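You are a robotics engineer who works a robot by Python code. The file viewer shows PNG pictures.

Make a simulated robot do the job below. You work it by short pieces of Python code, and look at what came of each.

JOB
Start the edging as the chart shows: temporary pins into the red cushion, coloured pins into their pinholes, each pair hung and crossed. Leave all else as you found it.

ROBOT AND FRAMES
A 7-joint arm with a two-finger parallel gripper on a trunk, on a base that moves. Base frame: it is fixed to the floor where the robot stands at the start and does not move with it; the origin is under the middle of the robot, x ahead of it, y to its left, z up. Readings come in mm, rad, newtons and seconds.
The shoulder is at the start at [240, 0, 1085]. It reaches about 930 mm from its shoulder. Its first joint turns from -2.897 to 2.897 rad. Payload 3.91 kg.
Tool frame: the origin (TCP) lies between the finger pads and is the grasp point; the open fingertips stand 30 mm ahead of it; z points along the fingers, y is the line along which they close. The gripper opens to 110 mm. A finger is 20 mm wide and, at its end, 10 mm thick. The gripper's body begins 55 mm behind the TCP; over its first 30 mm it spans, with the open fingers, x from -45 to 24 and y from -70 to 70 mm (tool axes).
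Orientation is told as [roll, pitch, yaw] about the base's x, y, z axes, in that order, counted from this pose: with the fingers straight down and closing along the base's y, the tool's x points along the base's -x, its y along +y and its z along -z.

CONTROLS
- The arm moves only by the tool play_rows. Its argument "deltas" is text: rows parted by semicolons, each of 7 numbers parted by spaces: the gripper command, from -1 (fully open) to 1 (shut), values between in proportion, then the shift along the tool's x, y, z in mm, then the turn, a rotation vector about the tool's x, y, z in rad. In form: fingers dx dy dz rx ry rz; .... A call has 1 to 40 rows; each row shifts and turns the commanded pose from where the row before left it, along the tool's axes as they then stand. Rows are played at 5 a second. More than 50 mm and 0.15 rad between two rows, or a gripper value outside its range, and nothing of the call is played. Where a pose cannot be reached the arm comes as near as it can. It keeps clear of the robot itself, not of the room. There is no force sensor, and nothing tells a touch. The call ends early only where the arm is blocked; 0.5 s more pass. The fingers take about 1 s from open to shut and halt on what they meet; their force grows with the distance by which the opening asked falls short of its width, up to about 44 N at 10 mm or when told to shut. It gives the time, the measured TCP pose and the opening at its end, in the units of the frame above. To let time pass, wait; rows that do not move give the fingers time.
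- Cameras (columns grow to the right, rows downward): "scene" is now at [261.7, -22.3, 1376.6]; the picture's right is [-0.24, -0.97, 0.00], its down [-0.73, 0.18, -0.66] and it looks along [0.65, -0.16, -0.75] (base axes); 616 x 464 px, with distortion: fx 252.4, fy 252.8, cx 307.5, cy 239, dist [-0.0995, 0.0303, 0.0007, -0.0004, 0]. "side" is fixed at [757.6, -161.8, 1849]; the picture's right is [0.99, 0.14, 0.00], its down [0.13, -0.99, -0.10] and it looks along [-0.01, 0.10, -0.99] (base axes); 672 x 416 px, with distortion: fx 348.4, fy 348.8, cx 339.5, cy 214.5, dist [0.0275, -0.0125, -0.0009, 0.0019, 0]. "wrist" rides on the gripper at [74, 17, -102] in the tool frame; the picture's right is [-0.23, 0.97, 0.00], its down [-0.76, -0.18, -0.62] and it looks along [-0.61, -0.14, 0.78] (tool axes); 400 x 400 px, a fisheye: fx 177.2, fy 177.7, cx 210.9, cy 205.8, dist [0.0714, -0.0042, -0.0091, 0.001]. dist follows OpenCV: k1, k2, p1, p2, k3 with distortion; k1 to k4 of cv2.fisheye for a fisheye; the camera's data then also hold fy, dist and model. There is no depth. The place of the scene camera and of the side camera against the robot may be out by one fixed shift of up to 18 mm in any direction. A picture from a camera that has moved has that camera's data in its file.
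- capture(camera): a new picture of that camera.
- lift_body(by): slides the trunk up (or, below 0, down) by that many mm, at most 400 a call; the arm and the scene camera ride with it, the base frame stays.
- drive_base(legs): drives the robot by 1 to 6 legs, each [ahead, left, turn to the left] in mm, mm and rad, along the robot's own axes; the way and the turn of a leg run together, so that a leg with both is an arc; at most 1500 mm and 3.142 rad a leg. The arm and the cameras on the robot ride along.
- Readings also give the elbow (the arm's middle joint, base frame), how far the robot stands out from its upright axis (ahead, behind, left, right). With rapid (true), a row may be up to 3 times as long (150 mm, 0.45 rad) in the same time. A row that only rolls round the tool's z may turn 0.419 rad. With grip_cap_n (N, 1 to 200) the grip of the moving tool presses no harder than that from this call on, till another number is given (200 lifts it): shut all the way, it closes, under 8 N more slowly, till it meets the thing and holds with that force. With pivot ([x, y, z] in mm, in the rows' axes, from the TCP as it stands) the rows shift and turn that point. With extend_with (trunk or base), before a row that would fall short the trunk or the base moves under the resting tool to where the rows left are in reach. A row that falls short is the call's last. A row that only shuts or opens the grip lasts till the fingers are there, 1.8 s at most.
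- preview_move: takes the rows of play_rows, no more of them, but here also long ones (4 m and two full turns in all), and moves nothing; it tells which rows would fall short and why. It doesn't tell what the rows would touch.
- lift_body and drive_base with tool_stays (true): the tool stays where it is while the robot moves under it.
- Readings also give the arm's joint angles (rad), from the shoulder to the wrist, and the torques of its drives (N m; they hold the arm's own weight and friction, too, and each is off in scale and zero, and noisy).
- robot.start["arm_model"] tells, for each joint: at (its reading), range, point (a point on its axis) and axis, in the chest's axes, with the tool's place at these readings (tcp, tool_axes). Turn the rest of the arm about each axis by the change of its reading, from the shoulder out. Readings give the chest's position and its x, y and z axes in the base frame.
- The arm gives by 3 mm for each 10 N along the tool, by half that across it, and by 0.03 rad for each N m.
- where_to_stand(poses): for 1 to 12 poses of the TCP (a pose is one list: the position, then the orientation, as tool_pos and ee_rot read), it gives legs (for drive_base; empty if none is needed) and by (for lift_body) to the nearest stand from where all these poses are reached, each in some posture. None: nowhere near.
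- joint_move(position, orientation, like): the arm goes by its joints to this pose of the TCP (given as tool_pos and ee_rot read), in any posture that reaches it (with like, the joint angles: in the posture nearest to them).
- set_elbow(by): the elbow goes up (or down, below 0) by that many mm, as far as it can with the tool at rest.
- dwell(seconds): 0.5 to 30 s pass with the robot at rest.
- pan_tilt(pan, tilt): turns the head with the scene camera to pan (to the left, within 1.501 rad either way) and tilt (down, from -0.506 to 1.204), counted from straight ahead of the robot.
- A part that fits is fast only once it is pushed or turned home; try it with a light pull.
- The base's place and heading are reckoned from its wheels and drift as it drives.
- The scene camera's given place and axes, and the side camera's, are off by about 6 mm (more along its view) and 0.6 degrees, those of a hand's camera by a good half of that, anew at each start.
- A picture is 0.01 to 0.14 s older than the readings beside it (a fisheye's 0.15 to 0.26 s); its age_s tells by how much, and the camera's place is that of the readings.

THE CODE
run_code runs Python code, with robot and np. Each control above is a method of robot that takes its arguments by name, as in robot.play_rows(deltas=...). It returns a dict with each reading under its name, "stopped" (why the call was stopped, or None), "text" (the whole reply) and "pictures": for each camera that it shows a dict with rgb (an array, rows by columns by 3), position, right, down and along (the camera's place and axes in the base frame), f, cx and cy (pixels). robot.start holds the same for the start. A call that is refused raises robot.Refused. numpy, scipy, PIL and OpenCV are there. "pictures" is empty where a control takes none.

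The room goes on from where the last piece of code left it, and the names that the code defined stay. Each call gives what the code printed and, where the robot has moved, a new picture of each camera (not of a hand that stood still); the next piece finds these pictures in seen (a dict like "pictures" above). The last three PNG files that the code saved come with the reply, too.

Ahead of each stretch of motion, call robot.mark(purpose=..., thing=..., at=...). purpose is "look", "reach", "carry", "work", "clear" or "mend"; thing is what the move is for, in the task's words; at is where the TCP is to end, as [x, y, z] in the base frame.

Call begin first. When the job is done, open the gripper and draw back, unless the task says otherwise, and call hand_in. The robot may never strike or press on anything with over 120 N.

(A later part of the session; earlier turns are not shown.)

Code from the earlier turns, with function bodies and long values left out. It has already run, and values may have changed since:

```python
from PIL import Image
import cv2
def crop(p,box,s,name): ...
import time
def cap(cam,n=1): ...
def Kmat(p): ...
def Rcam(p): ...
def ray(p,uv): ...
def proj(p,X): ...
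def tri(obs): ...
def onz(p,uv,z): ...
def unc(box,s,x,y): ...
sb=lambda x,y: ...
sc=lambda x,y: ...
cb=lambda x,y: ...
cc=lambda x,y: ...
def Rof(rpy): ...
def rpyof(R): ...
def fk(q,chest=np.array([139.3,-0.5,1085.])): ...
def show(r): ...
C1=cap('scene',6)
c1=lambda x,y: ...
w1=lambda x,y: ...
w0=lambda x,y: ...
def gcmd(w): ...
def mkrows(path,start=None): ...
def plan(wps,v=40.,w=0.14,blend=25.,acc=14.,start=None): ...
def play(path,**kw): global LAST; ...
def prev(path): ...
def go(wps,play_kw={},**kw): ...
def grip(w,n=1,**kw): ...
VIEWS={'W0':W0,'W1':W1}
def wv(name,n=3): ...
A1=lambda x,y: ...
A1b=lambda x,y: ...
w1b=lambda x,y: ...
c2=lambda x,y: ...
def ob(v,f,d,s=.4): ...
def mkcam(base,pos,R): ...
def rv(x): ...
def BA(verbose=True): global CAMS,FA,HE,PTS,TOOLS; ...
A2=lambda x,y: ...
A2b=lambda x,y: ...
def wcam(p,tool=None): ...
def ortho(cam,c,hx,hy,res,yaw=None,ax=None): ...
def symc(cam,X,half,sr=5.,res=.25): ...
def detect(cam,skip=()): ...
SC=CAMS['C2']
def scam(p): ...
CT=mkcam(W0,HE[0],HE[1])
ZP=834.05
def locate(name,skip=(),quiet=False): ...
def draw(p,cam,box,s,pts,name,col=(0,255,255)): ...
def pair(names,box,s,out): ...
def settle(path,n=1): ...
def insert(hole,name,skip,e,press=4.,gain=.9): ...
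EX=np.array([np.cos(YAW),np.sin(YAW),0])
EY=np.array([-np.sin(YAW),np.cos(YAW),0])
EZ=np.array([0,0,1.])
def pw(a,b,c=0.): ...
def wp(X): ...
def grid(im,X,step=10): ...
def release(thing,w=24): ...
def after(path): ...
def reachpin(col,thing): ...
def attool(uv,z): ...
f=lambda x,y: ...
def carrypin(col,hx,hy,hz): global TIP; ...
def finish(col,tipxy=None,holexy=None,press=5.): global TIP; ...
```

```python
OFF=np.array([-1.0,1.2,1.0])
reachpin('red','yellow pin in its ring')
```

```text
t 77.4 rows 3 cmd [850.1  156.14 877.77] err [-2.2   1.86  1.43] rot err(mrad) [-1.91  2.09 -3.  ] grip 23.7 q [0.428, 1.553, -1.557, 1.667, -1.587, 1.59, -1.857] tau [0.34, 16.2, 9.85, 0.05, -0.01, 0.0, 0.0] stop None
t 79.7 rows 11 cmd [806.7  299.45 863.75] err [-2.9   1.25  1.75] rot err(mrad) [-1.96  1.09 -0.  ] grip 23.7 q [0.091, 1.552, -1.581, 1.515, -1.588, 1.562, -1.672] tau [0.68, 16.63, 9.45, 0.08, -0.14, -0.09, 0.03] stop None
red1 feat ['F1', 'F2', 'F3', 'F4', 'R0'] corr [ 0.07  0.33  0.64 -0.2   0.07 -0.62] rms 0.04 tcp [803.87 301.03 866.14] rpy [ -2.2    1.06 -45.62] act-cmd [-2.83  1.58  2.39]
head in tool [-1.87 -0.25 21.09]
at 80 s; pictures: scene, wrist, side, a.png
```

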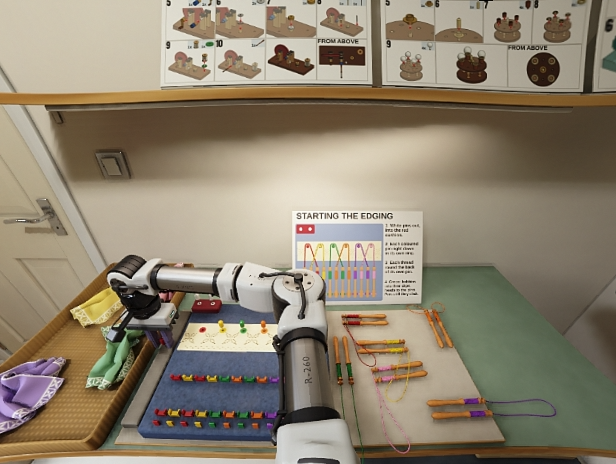

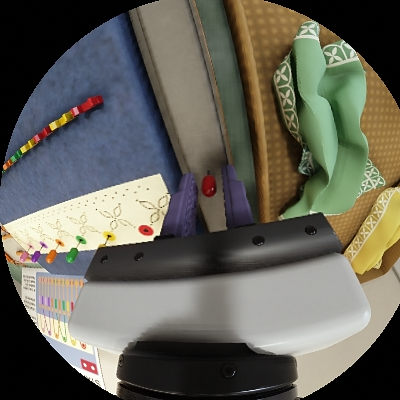

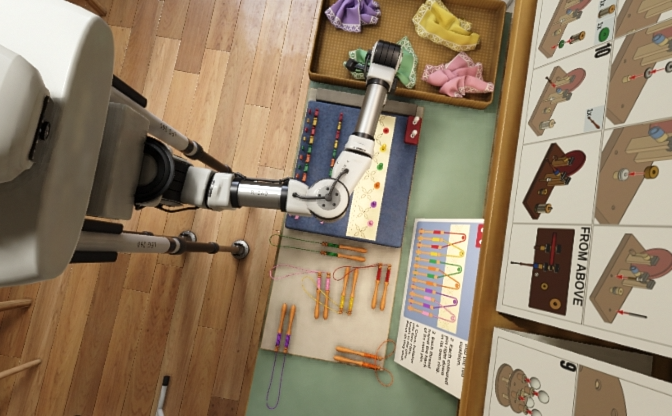

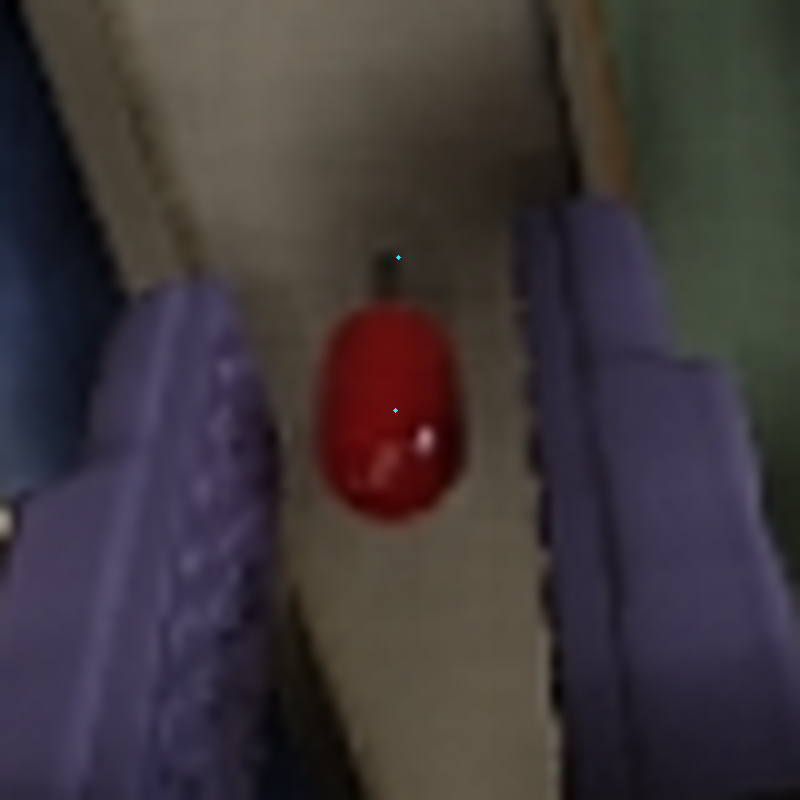

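```python
OFF=np.array([-1.8,1.2,1.4])
E=carrypin('red',-2.2,-.5,20.3)
```

```text
t 80.8 rows 2 cmd [806.69 299.25 863.75] err [-2.49  1.15  1.65] rot err(mrad) [-1.96  1.09 -0.  ] grip 10.5 q [0.091, 1.552, -1.581, 1.515, -1.59, 1.562, -1.674] tau [0.08, 16.92, 9.77, -0.14, -0.01, -0.03, -0.02] stop None
t 83.3 rows 11 cmd [848.91 211.83 903.5 ] err [-1.41  1.67  1.8 ] rot err(mrad) [-1.96  1.09 -0.  ] grip 10.5 q [0.288, 1.587, -1.52, 1.564, -1.555, 1.623, -1.82] tau [0.41, 16.71, 9.83, -0.11, -0.09, -0.08, 0.03] stop None
red2 feat ['F0', 'F1', 'F2', 'F3', 'F4', 'F5'] corr [ 1.04 -0.01  0.    0.81 -0.31 -1.05] rms 0.03 tcp [848.54 213.49 905.3 ] rpy [ -1.17   0.72 -46.05] act-cmd [-0.37  1.65  1.81]
tip-hole [1.38 0.37 5.4 ]
at 83 s; pictures: scene, wrist, side, a.png
```

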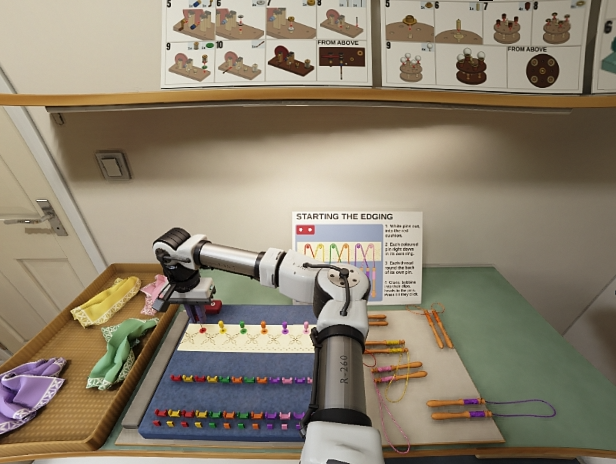

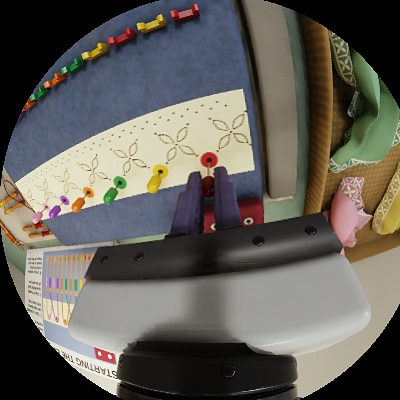

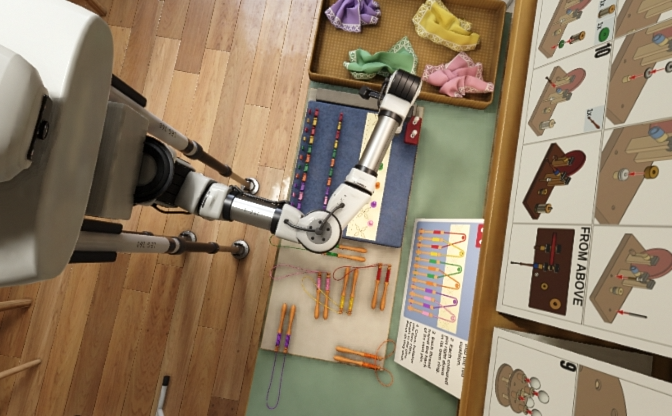

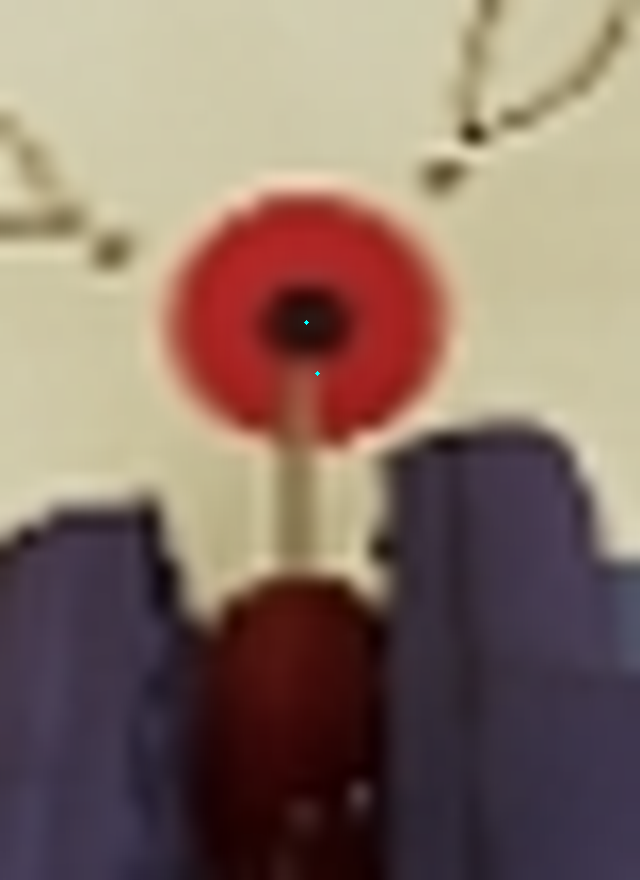

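```python
finish('red',(298,376),(306,321),press=6)
```

```text
TIP [-2.04 -1.6  65.6 ] [-1.88 -1.6  65.1 ]
e [ 1.23 -0.77  5.41]
t 85.0 rows 8 cmd [847.8  212.53 875.1 ] err [-1.3   0.77  4.5 ] rot err(mrad) [ -2.51 -10.9   -3.01] grip 10.5 q [0.288, 1.557, -1.557, 1.576, -1.595, 1.587, -1.808] tau [-1.86, 12.5, 6.93, 1.94, 1.33, -0.12, 0.02] stop None
red2i feat ['F0', 'F1', 'F2', 'F3', 'F4', 'F5'] corr [ 1.14  0.47  0.69 -0.68 -0.08 -0.09] rms 0.03 tcp [847.64 213.77 880.29] rpy [ -2.67 -11.11 -48.08] act-cmd [-0.16  1.24  5.19]
tip-hole [  1.04  -0.62 -19.58]
at 85 s; pictures: scene, wrist, side, a.png
```

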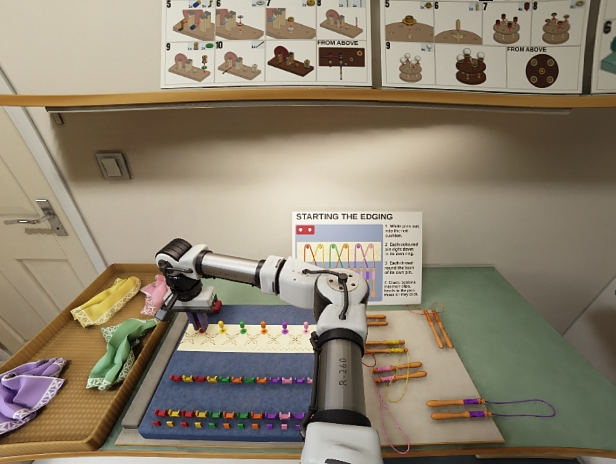

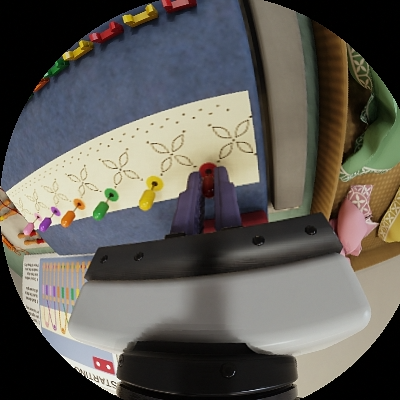

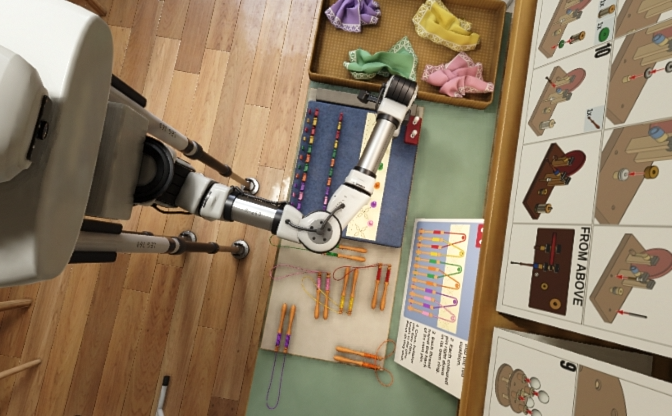

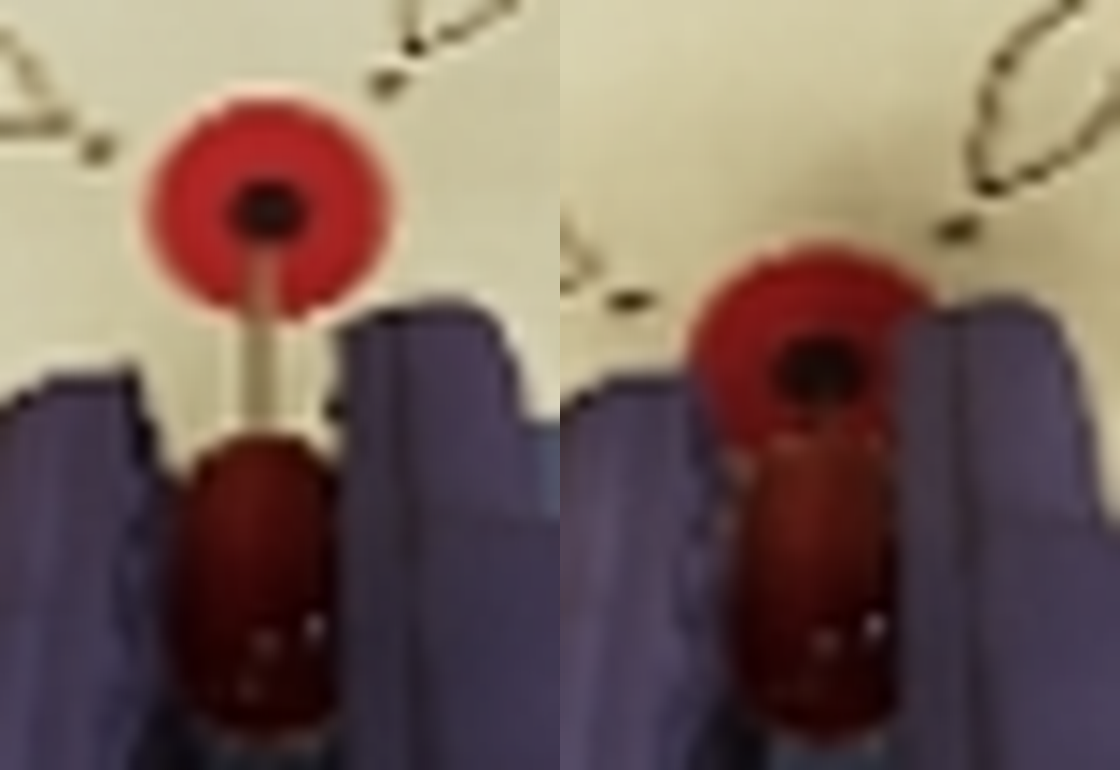

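```python
def O(cam,a,b,c,ha,hb,res,step=20): return grid(*ortho(cam,pw(a,b,c),ha,hb,res),step=step)
ZB=-37
i1=O(VIEWS['pink2']['cam'],-60,-400,ZB,190,210,.6);i2=O(CAMS['S0'],-60,-400,ZB,190,210,.6);i3=O(mkcam(C1,SC['position'],Rcam(SC)),-60,-400,ZB,190,210,.6)
Image.fromarray(np.hstack([i1,i2])).save('a.png')
crop(VIEWS['pink2i'],(0,20,180,260),5.5,'b.png')
crop(VIEWS['purple2'],(70,0,290,70),6.5,'c.png')
```

```text
at 85 s; pictures: a.png, b.png, c.png
```

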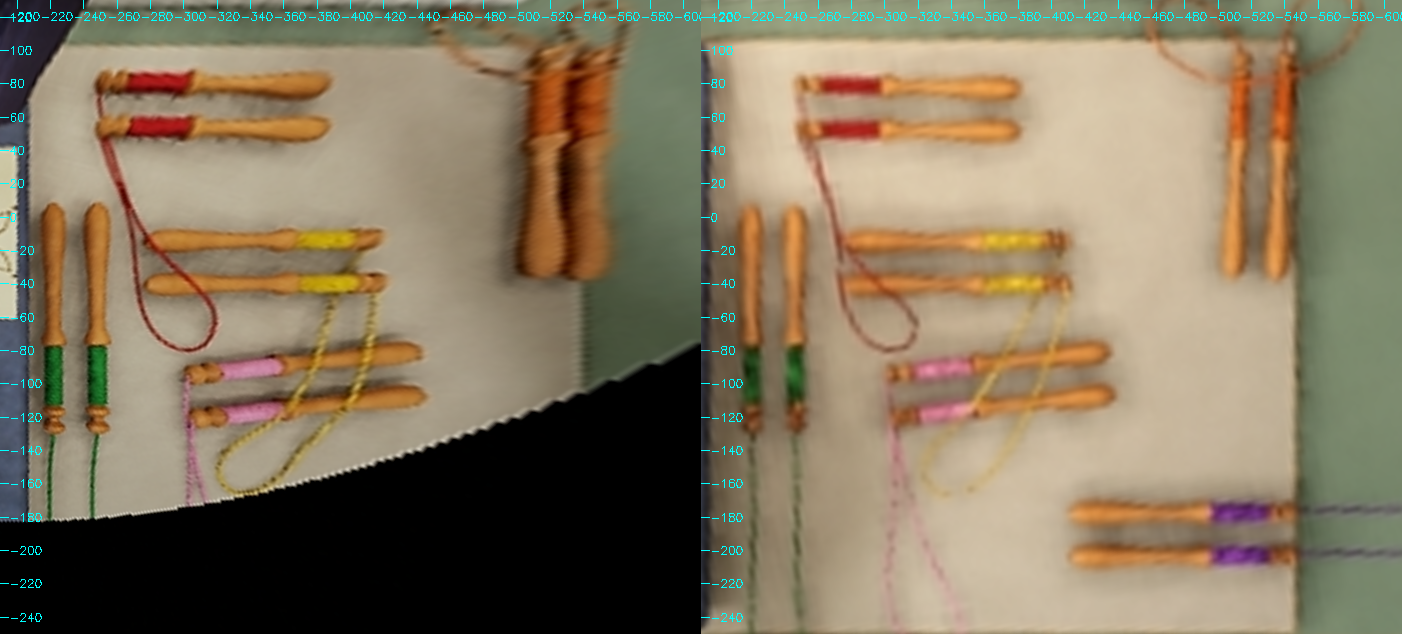

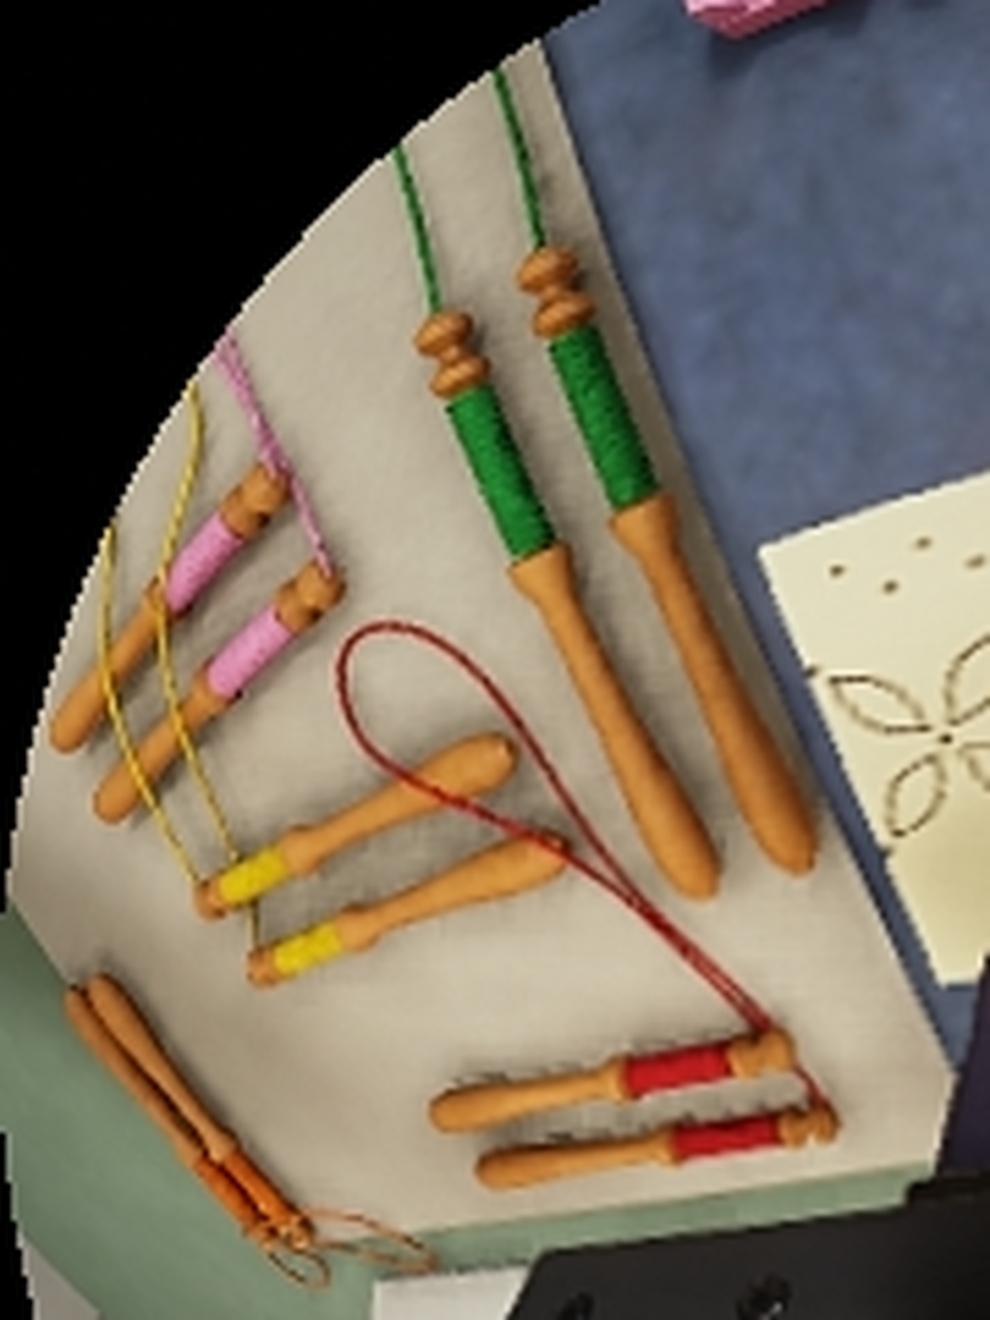

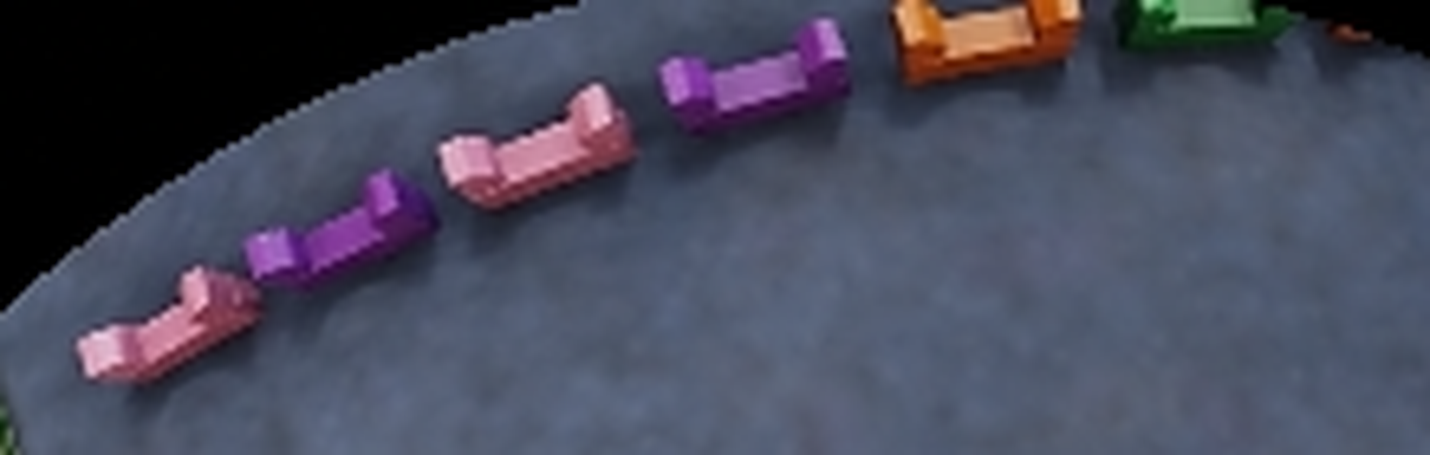

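```python
ims=[O(VIEWS[n]['cam'],-185,112,4,65,62,.18,10) for n in ('pink1','orange1')]
Image.fromarray(np.hstack(ims)).save('a.png')
crop(VIEWS['orange1'],(0,95,160,235),8,'b.png')
ims=[O(c,-140,b,4,20,45,.14,10) for c,b in ((CAMS['a1'],28),(VIEWS['purple2']['cam'],-84),(VIEWS['yellow2']['cam'],112),(VIEWS['red2']['cam'],126))]
Image.fromarray(np.vstack([np.hstack(ims[:2]),np.hstack(ims[2:])])).save('c.png')
```

```text
at 85 s; pictures: a.png, b.png, c.png
```

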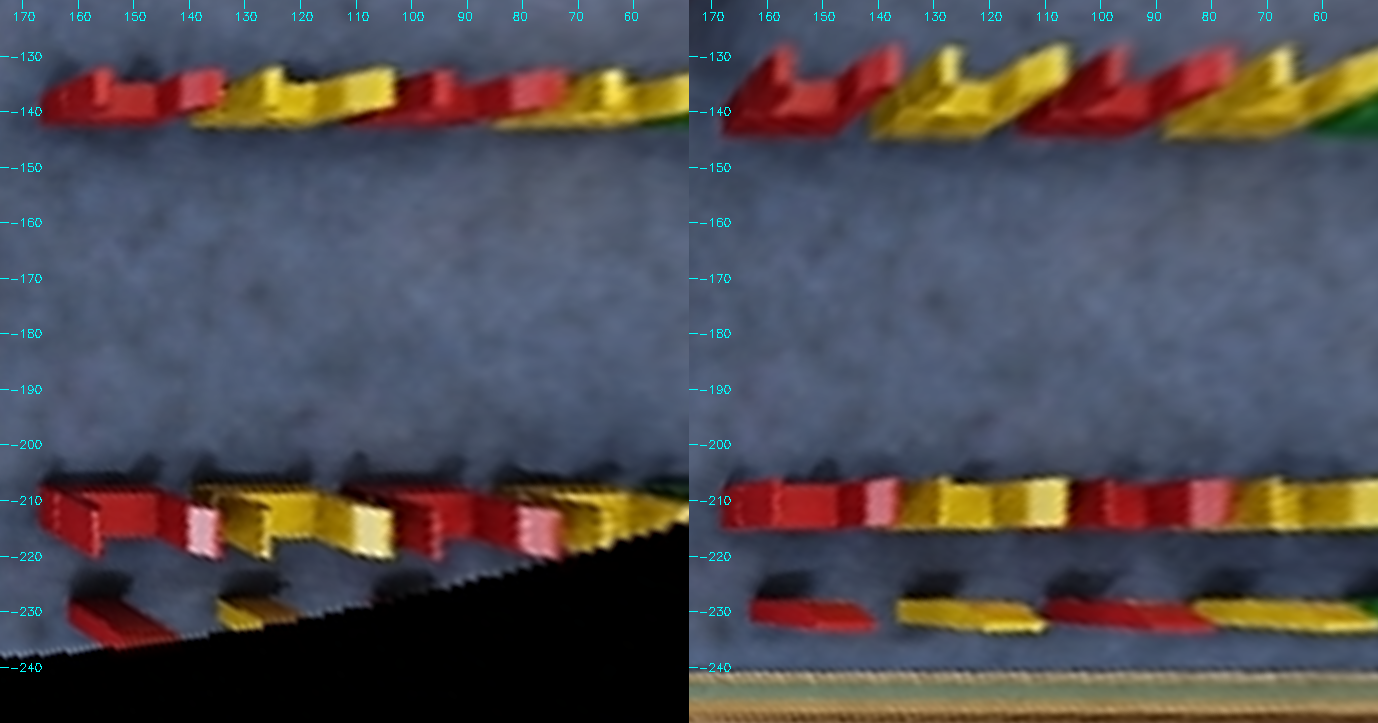

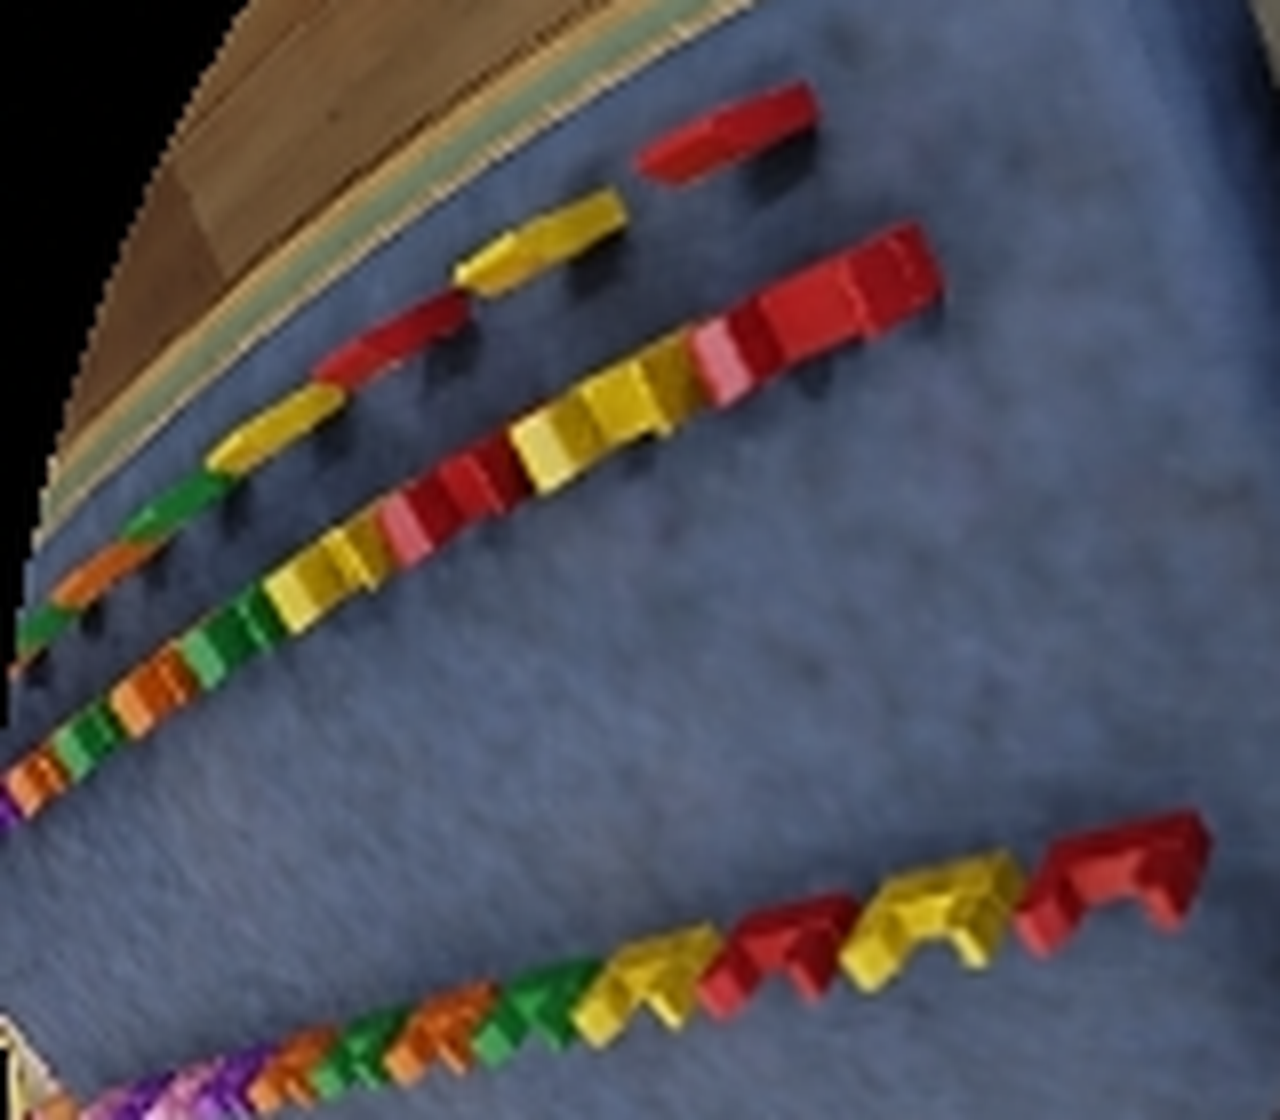

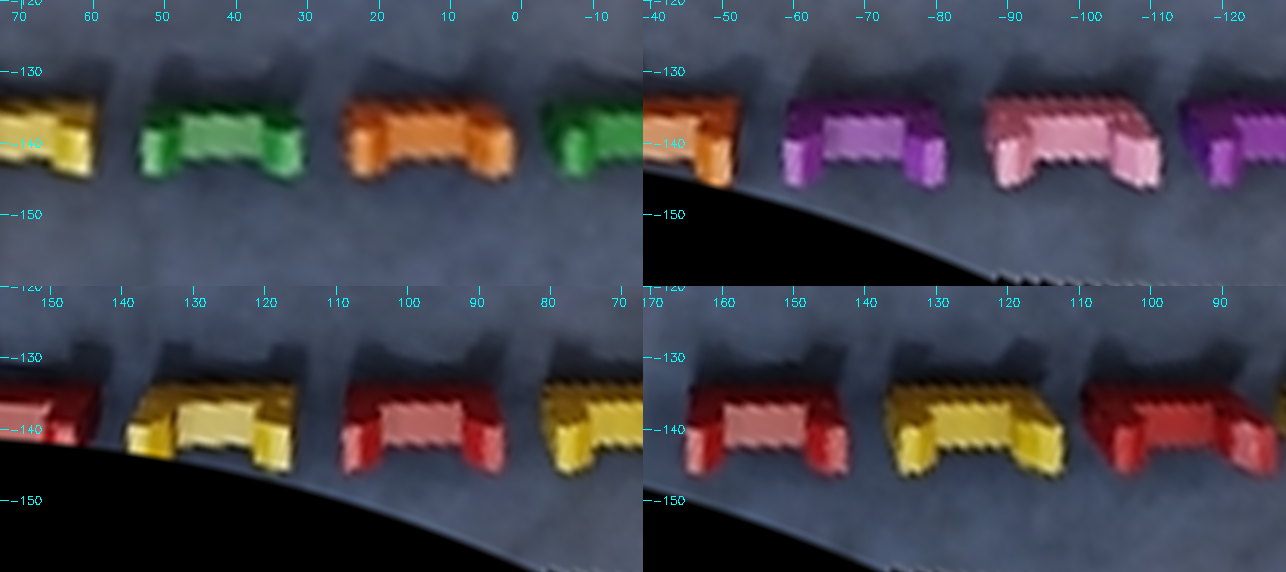

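```python
S0c=CAMS['S0'];C1c=mkcam(C1,SC['position'],Rcam(SC));P2=VIEWS['pink2i']['cam']
f=lambda x,y:unc((0,20),5.5,x,y)
for k,o in {'G1 tail':[(P2,f(800,868)),(S0c,sc(583,203)),(SC,c2(1293,400))],'G2 tail':[(P2,f(703,893)),(S0c,sc(577,248)),(SC,c2(1349,400))],
 'G1 head':[(P2,f(548,272)),(S0c,sc(368,169)),(SC,c2(1321,682))],'R2 head':[(P2,f(780,1050)),(S0c,sc(651,272)),(SC,c2(1342,321))],
 'mat back':[(P2,f(935,1162)),(S0c,sc(752,200))],'mat corner':[(S0c,sc(55,692)),(C1c,(503.5,441.5))],
 'chart BL':[(S0c,sc(826,43)),(SC,c2(1043,205))],'chart BR':[(S0c,sc(721,752)),(C1c,unc((335,205),11,946,1088))]}.items():
    X,e=tri(o);print(k,wp(X),e)
for uv in [sc(1050,945),sc(1170,45),sc(900,855)]: print('chart side ray',[wp(onz(S0c,uv,z)) for z in (900,950,1000)])
o,d=ray(C1c,unc((335,205),11,962,75));print('chart TR',[wp(o+d*t) for t in (700,750,800)])
print('purple loop',wp(onz(S0c,sc(108,996),ZP-47)),'green loop',wp(onz(S0c,sc(97,150),ZP-52)))
# finger profile (right finger, face x=+10), from a2
for xy in [(640,262),(755,255),(790,405),(845,408),(965,820)]:
    o,d=ray(CT,A2b(*xy));print(o+d*(9.5-o[0])/d[0]-[0,13.5,0])
ims=[O(c,-60,-215,-6,70,45,.25,10) for c in (VIEWS['pink2']['cam'],S0c,SC)]
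Image.fromarray(np.hstack(ims)).save('a.png')
def plane(cam,o,ex,ey,w,h,res):
    X=o+np.arange(0,w,res)[None,:,None]*ex+np.arange(h,0,-res)[:,None,None]*ey
    uv=proj(cam,X.reshape(-1,3)).reshape(*X.shape[:2],2).astype(np.float32);return cv2.remap(cam['rgb'],uv[...,0],uv[...,1],cv2.INTER_CUBIC)
crop(VIEWS['a4'],(15,200,105,330),9,'b.png')
```

```text
G1 tail [   4.79 -219.57  -30.4 ] [0.6, 1.3, 1.7]
G2 tail [   5.54 -246.08  -32.07] [0.7, 1.3, 1.4]
G1 head [-124.74 -220.77  -34.8 ] [0.6, 0.9, 0.6]
R2 head [  52.04 -250.23  -33.09] [0.8, 1.1, 0.5]
mat back [  93.47 -208.45  -18.45] [11.4, 11.4]
mat corner [-250.65 -551.39  -50.39] [1.2, 1.2]
chart BL [132.53 -99.99 -35.38] [1.1, 1.1]
chart BR [ 135.45 -515.99  -43.92] [1.6, 1.6]
chart side ray [array([ 292.65, -548.6 ,   65.95]), array([ 272.87, -531.97,  115.95]), array([ 253.1 , -515.33,  165.95])]
chart side ray [array([294.1 , -81.18,  65.95]), array([274.25, -89.46, 115.95]), array([254.4 , -97.75, 165.95])]
chart side ray [array([ 211.57, -519.04,   65.95]), array([ 196.12, -503.99,  115.95]), array([ 180.67, -488.93,  165.95])]
chart TR [array([ 135.41, -437.42,  288.46]), array([ 176.18, -458.76,  268.91]), array([ 216.95, -480.1 ,  249.36])]
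purple loop [-186.52 -706.94  -47.  ] green loop [-287.8  -237.71  -52.  ]
[ 9.5   0.95 28.57]
[ 9.5  10.13 25.88]
[9.5  9.89 2.44]
[ 9.5  13.48  0.78]
[  9.5   13.65 -39.3 ]
at 85 s; pictures: a.png, b.png
```

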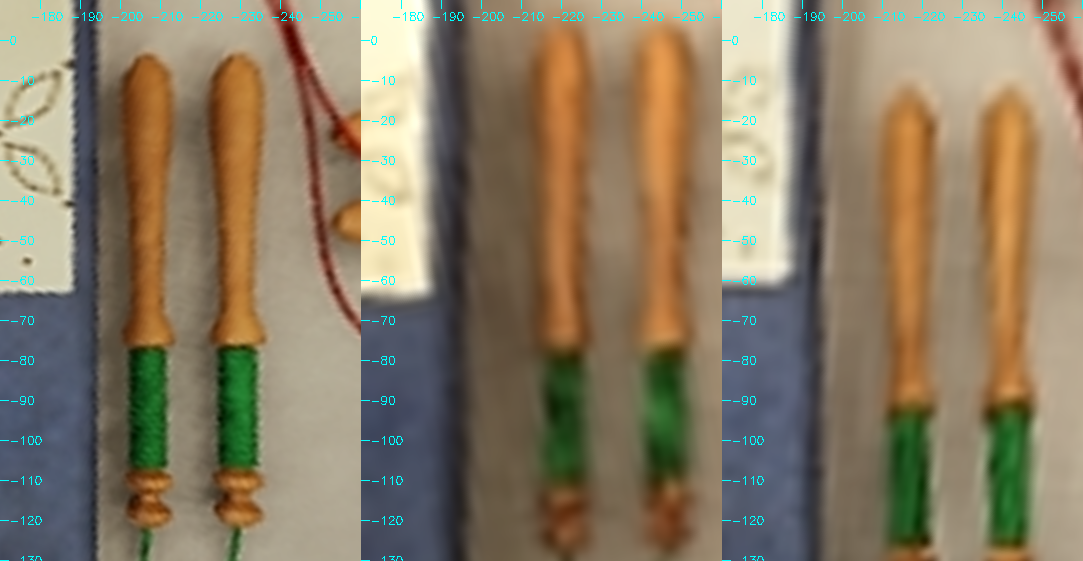

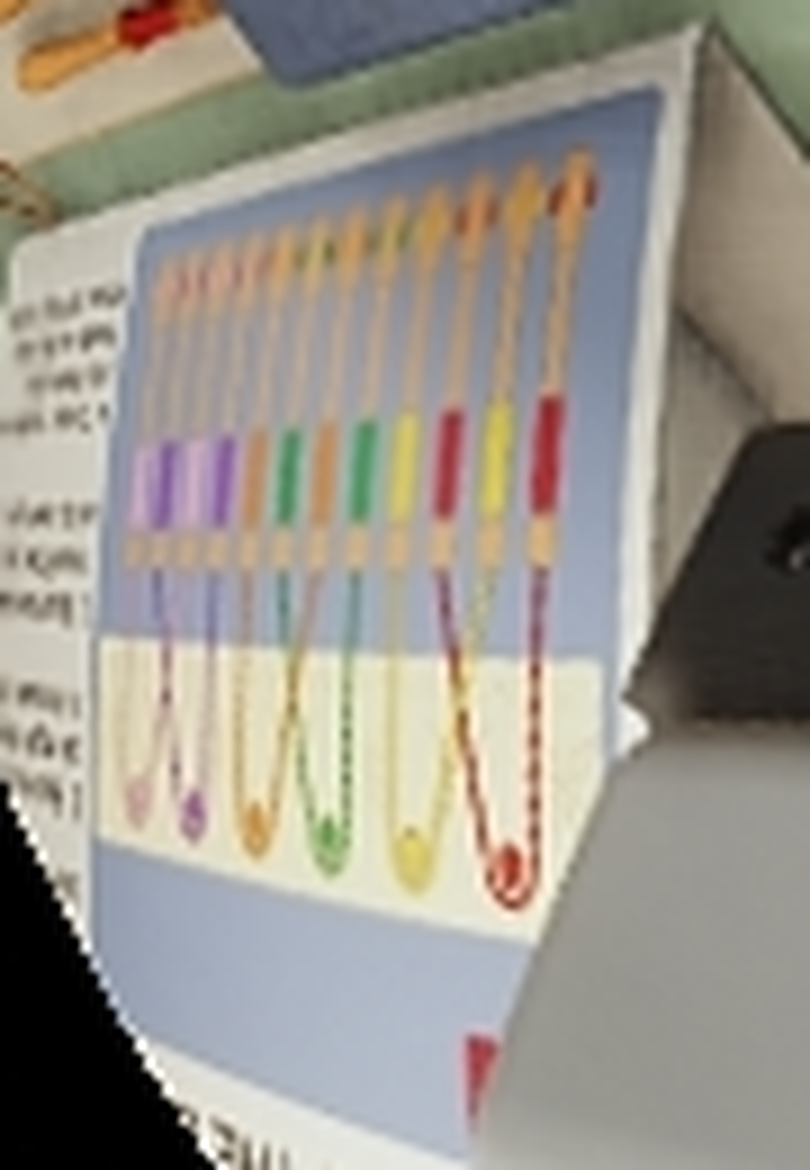

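```python
co=pw(133,-100,-42);cex=-EY;cey=EX*np.sin(.53)+EZ*np.cos(.53)
names=['a4','a5','a6','a7','a8','b3','b3i','green1','purple1','red2']
cams=[CAMS['a4']]+[VIEWS[n]['cam'] for n in names[1:]]
ims=[plane(c,co+cey*70,cex,cey,290,150,.45) for c in cams]
Image.fromarray(np.vstack([np.hstack(ims[i:i+2]) for i in (0,2,4,6)])).save('a.png')
C=cap('scene',1)
print(C['position'])
```

```text
[ 394.4  -57.7 1406.5]
at 85 s; pictures: a.png
```

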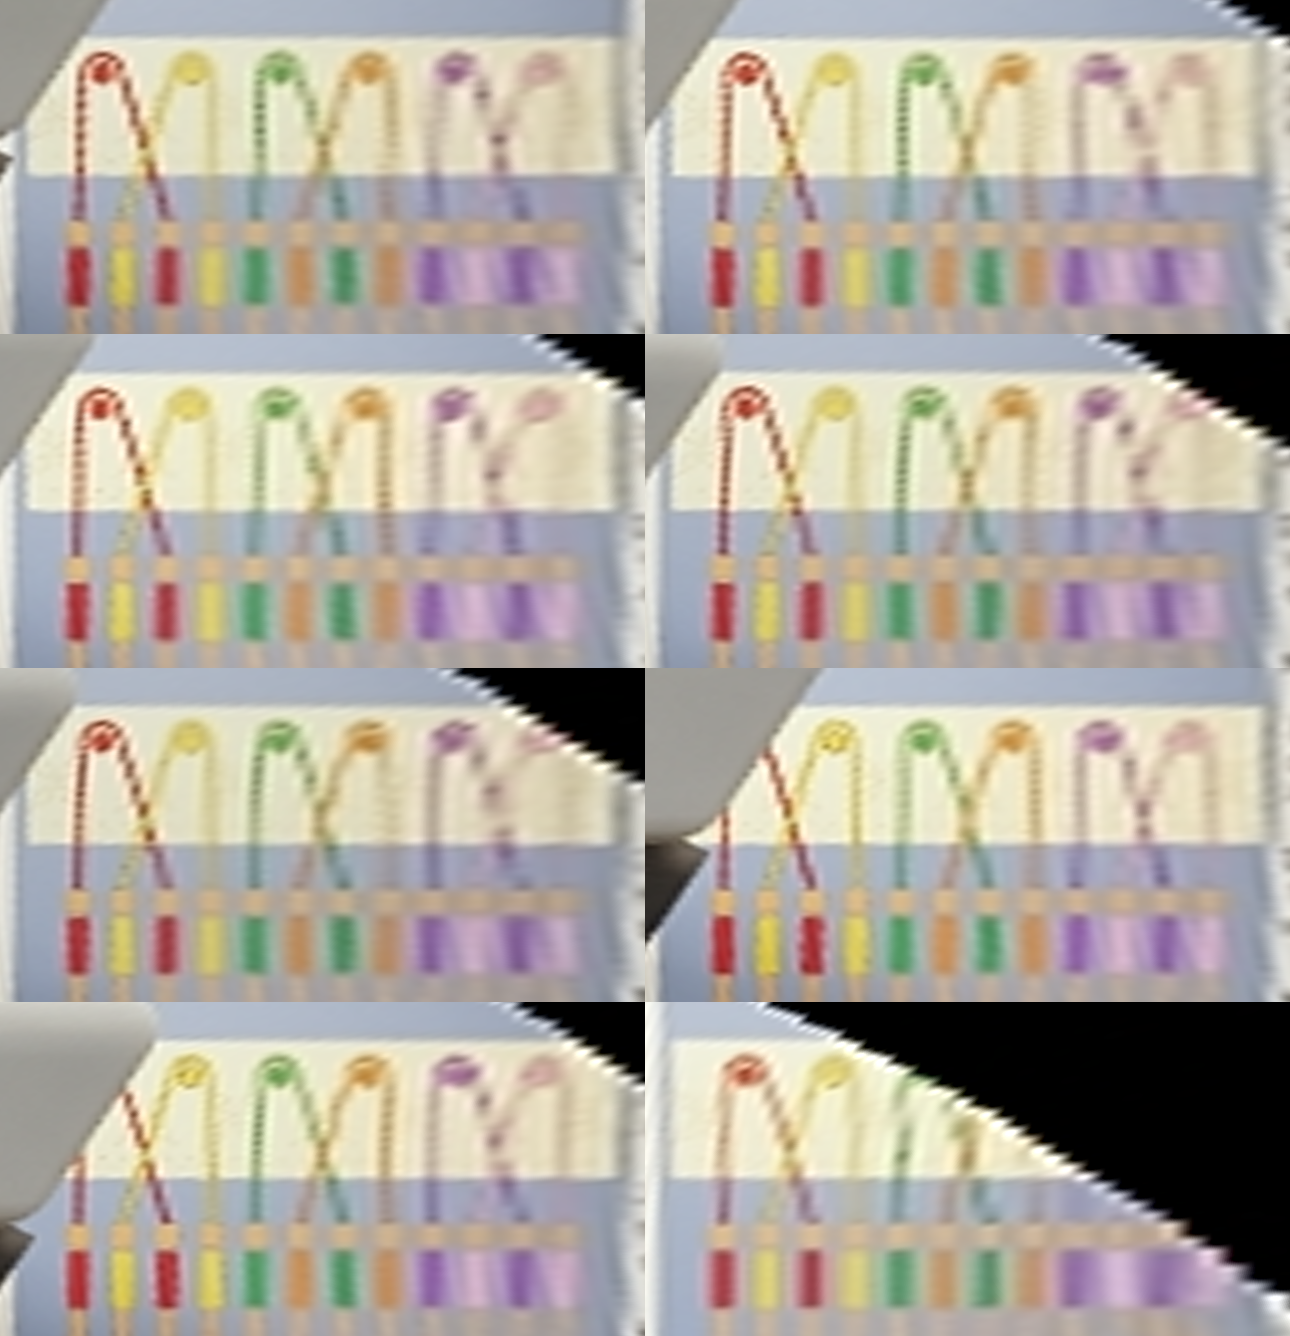

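```python
ims=[plane(c,co+cey*90+cex*20,cex,cey,250,110,.2).astype(np.float32) for c in cams[:7]]
st=np.mean(ims,0)
sh=np.clip(st+1.5*(st-cv2.GaussianBlur(st,(0,0),6)),0,255).astype(np.uint8)
Image.fromarray(np.vstack([st.astype(np.uint8),sh])).save('a.png')
```

```text
at 85 s; pictures: a.png
```

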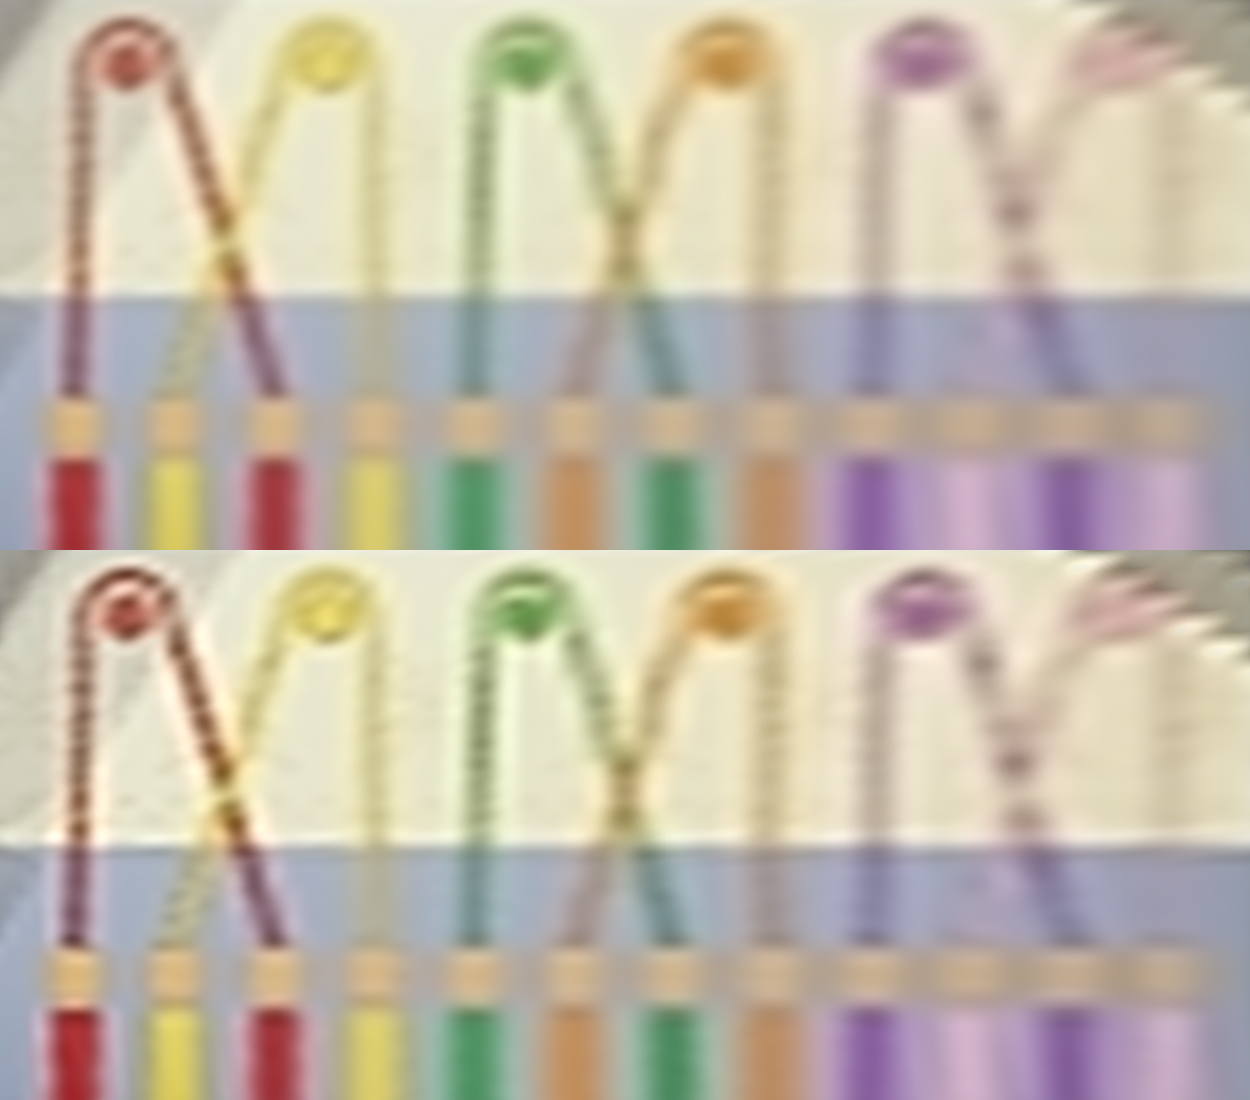

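```python
import os,shutil
print(os.cpu_count(),shutil.which('gcc'),shutil.which('cc'))
from scipy.linalg import solveh_banded
def sd_box(X,c,h,r):
    q=np.abs(X-c)-(h-r);qp=np.maximum(q,0);n=np.linalg.norm(qp,axis=1);m=q.max(1)
    d=n+np.minimum(m,0)-r
    g=np.where((n>1e-9)[:,None],qp/np.maximum(n,1e-9)[:,None],(q==m[:,None])*1.)*np.sign(X-c+1e-12)
    return d,g
def sd_caps(X,A,B,r):
    AB=B-A;t=np.clip(((X[:,None]-A)*AB).sum(2)/(AB*AB).sum(1),0,1);V=X[:,None]-A-t[...,None]*AB
    n=np.linalg.norm(V,axis=2);D=n-r;k=D.argmin(1);i=np.arange(len(X));return D[i,k],V[i,k]/np.maximum(n[i,k],1e-9)[:,None]
PINB=[140,84,28,-28,-84,-140];CLB=[154-28*i for i in range(12)]
def world(bobs=()):
    A=[];B=[];r=[]
    for a,b,z in [(0,b,0) for b in PINB]+[(76,170,22),(76,130,22)]:
        A+=[(a,b,z-10),(a,b,z+22)];B+=[(a,b,z+22),(a,b,z+33)];r+=[2.4,5.5]
    for h,t in bobs:
        h=np.array(h,float);t=np.array(t,float);u=(t-h)/np.linalg.norm(t-h);A.append(h+u*8);B.append(t-u*6);r.append(6)
    A.append((-138,-165,7));B.append((-138,165,7));r.append(7)
    return np.array(A,float),np.array(B,float),np.array(r,float)
def contacts(X,W):
    up=np.tile([0,0,1.],(len(X),1))
    return [sd_box(X,np.array([-73,0,-40.]),np.array([168,195,40.]),6),(X[:,2]+42,up),sd_box(X,np.array([76,150,0.]),np.array([21,42,22.]),4),sd_caps(X,*W)]
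class Rope:
    def __init__(s,X,ell=25,mu=.7,L=335,N=67):
        X=np.array(X,float);d=np.r_[0,np.cumsum(np.linalg.norm(np.diff(X,axis=0),axis=1))];t=np.linspace(0,d[-1],N+1)
        s.X=np.c_[[np.interp(t,d,X[:,k]) for k in range(3)]].T;s.l=L/N;s.N=N;s.kb=ell**3/s.l**3;s.mu=mu;s.ks=1500.;s.kc=300.
        D=np.diff(np.eye(N+1),2,axis=0);s.B=s.kb*D.T@D;s.lam=None
    def step(s,p0,p1,W,it=14,c=.05):
        X0=s.X.copy();X=s.X.copy();N=s.N;X[0]=p0;X[-1]=p1
        X+=np.linspace(0,1,N+1)[:,None]**4*(p1-X0[-1]);X[-1]=p1
        C=contacts(X0,W);lam=np.array([s.kc*np.maximum(1-d,0) for d,g in C]);k=lam.argmax(0);nn=np.array([g for d,g in C])[k,np.arange(N+1)];fr=s.mu*lam.sum(0)
        T=np.eye(3)-nn[:,:,None]*nn[:,None,:]
        def en(X,der=False):
            e=np.diff(X,axis=0);n=np.linalg.norm(e,axis=1);BX=s.B@X;u=np.einsum('nij,nj->ni',T,X-X0);un=np.sqrt((u*u).sum(1)+.02**2)
            C=contacts(X,W);pen=[np.maximum(1-d,0) for d,g in C]
            E=.5*s.ks*((n-s.l)**2).sum()+.5*(X*BX).sum()+s.l*X[:,2].sum()+.5*s.kc*sum((p*p).sum() for p in pen)+(fr*un).sum()+.5*c*((X-X0)**2).sum()
            if not der: return E
            t=e/n[:,None];f=s.ks*(n-s.l);G=BX+c*(X-X0)+(fr/un)[:,None]*u;G[:,2]+=s.l;G[:-1]-=f[:,None]*t;G[1:]+=f[:,None]*t
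            tt=t[:,:,None]*t[:,None,:];He=s.ks*tt+(np.maximum(f,0)/n)[:,None,None]*(np.eye(3)-tt)
            Hd=c*np.eye(3)+(fr/un)[:,None,None]*T;Hd[:-1]+=He;Hd[1:]+=He
            for p,(d,g) in zip(pen,C): G-=s.kc*p[:,None]*g;Hd+=s.kc*(p>0)[:,None,None]*g[:,:,None]*g[:,None,:]
            M=N-1;ab=np.zeros((7,3*M));d0=np.diag(s.B)[1:-1];d1=np.diag(s.B,1)[1:-1];d2=np.diag(s.B,2)[1:-1]
            for i in range(3):
                for j in range(3):
                    if i>=j: ab[i-j,j::3]+=Hd[1:-1,i,j]+(d0 if i==j else 0)
                    ab[3+i-j,j:3*(M-1):3]+=-He[1:-1,i,j]+(d1 if i==j else 0)
                ab[6,i:3*(M-2):3]+=d2
            return E,G[1:-1].ravel(),ab
        for k in range(it):
            E,G,ab=en(X,True);dx=-solveh_banded(ab,G,lower=True,check_finite=False).reshape(-1,3);m=np.abs(dx).max()
            a=min(1,2.5/max(m,1e-9))
            for ls in range(6):
                Y=X.copy();Y[1:-1]+=a*dx
                if en(Y)<E: break
                a*=.4
            X=Y
            if m<.03: break
        s.X=X
    def move(s,wps,W,ds=2.5,rec=None):
        for w in wps:
            a=s.X[-1].copy();w=np.array(w,float);n=max(1,int(np.linalg.norm(w-a)/ds))
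            for i in range(n): s.step(s.X[0].copy(),a+(w-a)*(i+1)/n,W)
            for i in range(3): s.step(s.X[0].copy(),w,W)
            if rec is not None: rec.append(s.X.copy())
def wind(X):
    out=[]
    for b in PINB:
        P=np.r_[X[:,:2],X[:1,:2]]-[0,b];an=np.unwrap(np.arctan2(P[:,1],P[:,0]));out.append(int(round((an[-1]-an[0])/2/np.pi)))
    return out
def plot(recs,W,b0=60,hb=150,sc=1.3,a0=-50,ha=170):
    im=np.full((int(2*ha*sc),int(2*hb*sc),3),255,np.uint8);f=lambda p:(int((b0+hb-p[1])*sc),int((a0+ha-p[0])*sc))
    cv2.rectangle(im,f((95,195)),f((-241,-195)),(200,200,230),1);cv2.rectangle(im,f((97,192)),f((55,108)),(230,150,150),1)
    for A,B,r in zip(*W): cv2.line(im,f(A),f(B),(170,170,170),int(2*r*sc))
    for i,X in enumerate(recs):
        col=(220,0,0) if i==len(recs)-1 else (int(200-120*i/len(recs)),200,int(100+150*i/len(recs)))
        cv2.polylines(im,[np.array([f(p) for p in X],np.int32)],False,col,2 if i==len(recs)-1 else 1,cv2.LINE_AA)
    return im
def Th(i): return np.array([-91.,CLB[i],11])
def bob(i): return (Th(i),Th(i)-[135,0,0])
t=time.time();W=world([bob(2)]);ims=[]
for ell,mu in ((18,.7),(28,.7),(28,.35)):
    R=Rope([Th(2),Th(2)+[25,0,0],Th(2)+[45,0,50],Th(2)+[50,0,300]],ell,mu);rec=[]
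    R.move([Th(2)+[50,0,290],(40,112,215),(75,118,150),(70,160,150),(0,168,95),(-60,160,45),Th(0)],W,rec=rec)
    print(ell,mu,wind(R.X),time.time()-t);ims.append(plot(rec,W,b0=110))
Image.fromarray(np.hstack(ims)).save('a.png')
```

```text
2 None None
18 0.7 [1, 0, 0, 0, 0, 0] 2.2158963680267334
28 0.7 [1, 0, 0, 0, 0, 0] 4.555902004241943
28 0.35 [1, 0, 0, 0, 0, 0] 6.897066116333008
at 85 s; pictures: a.png
```

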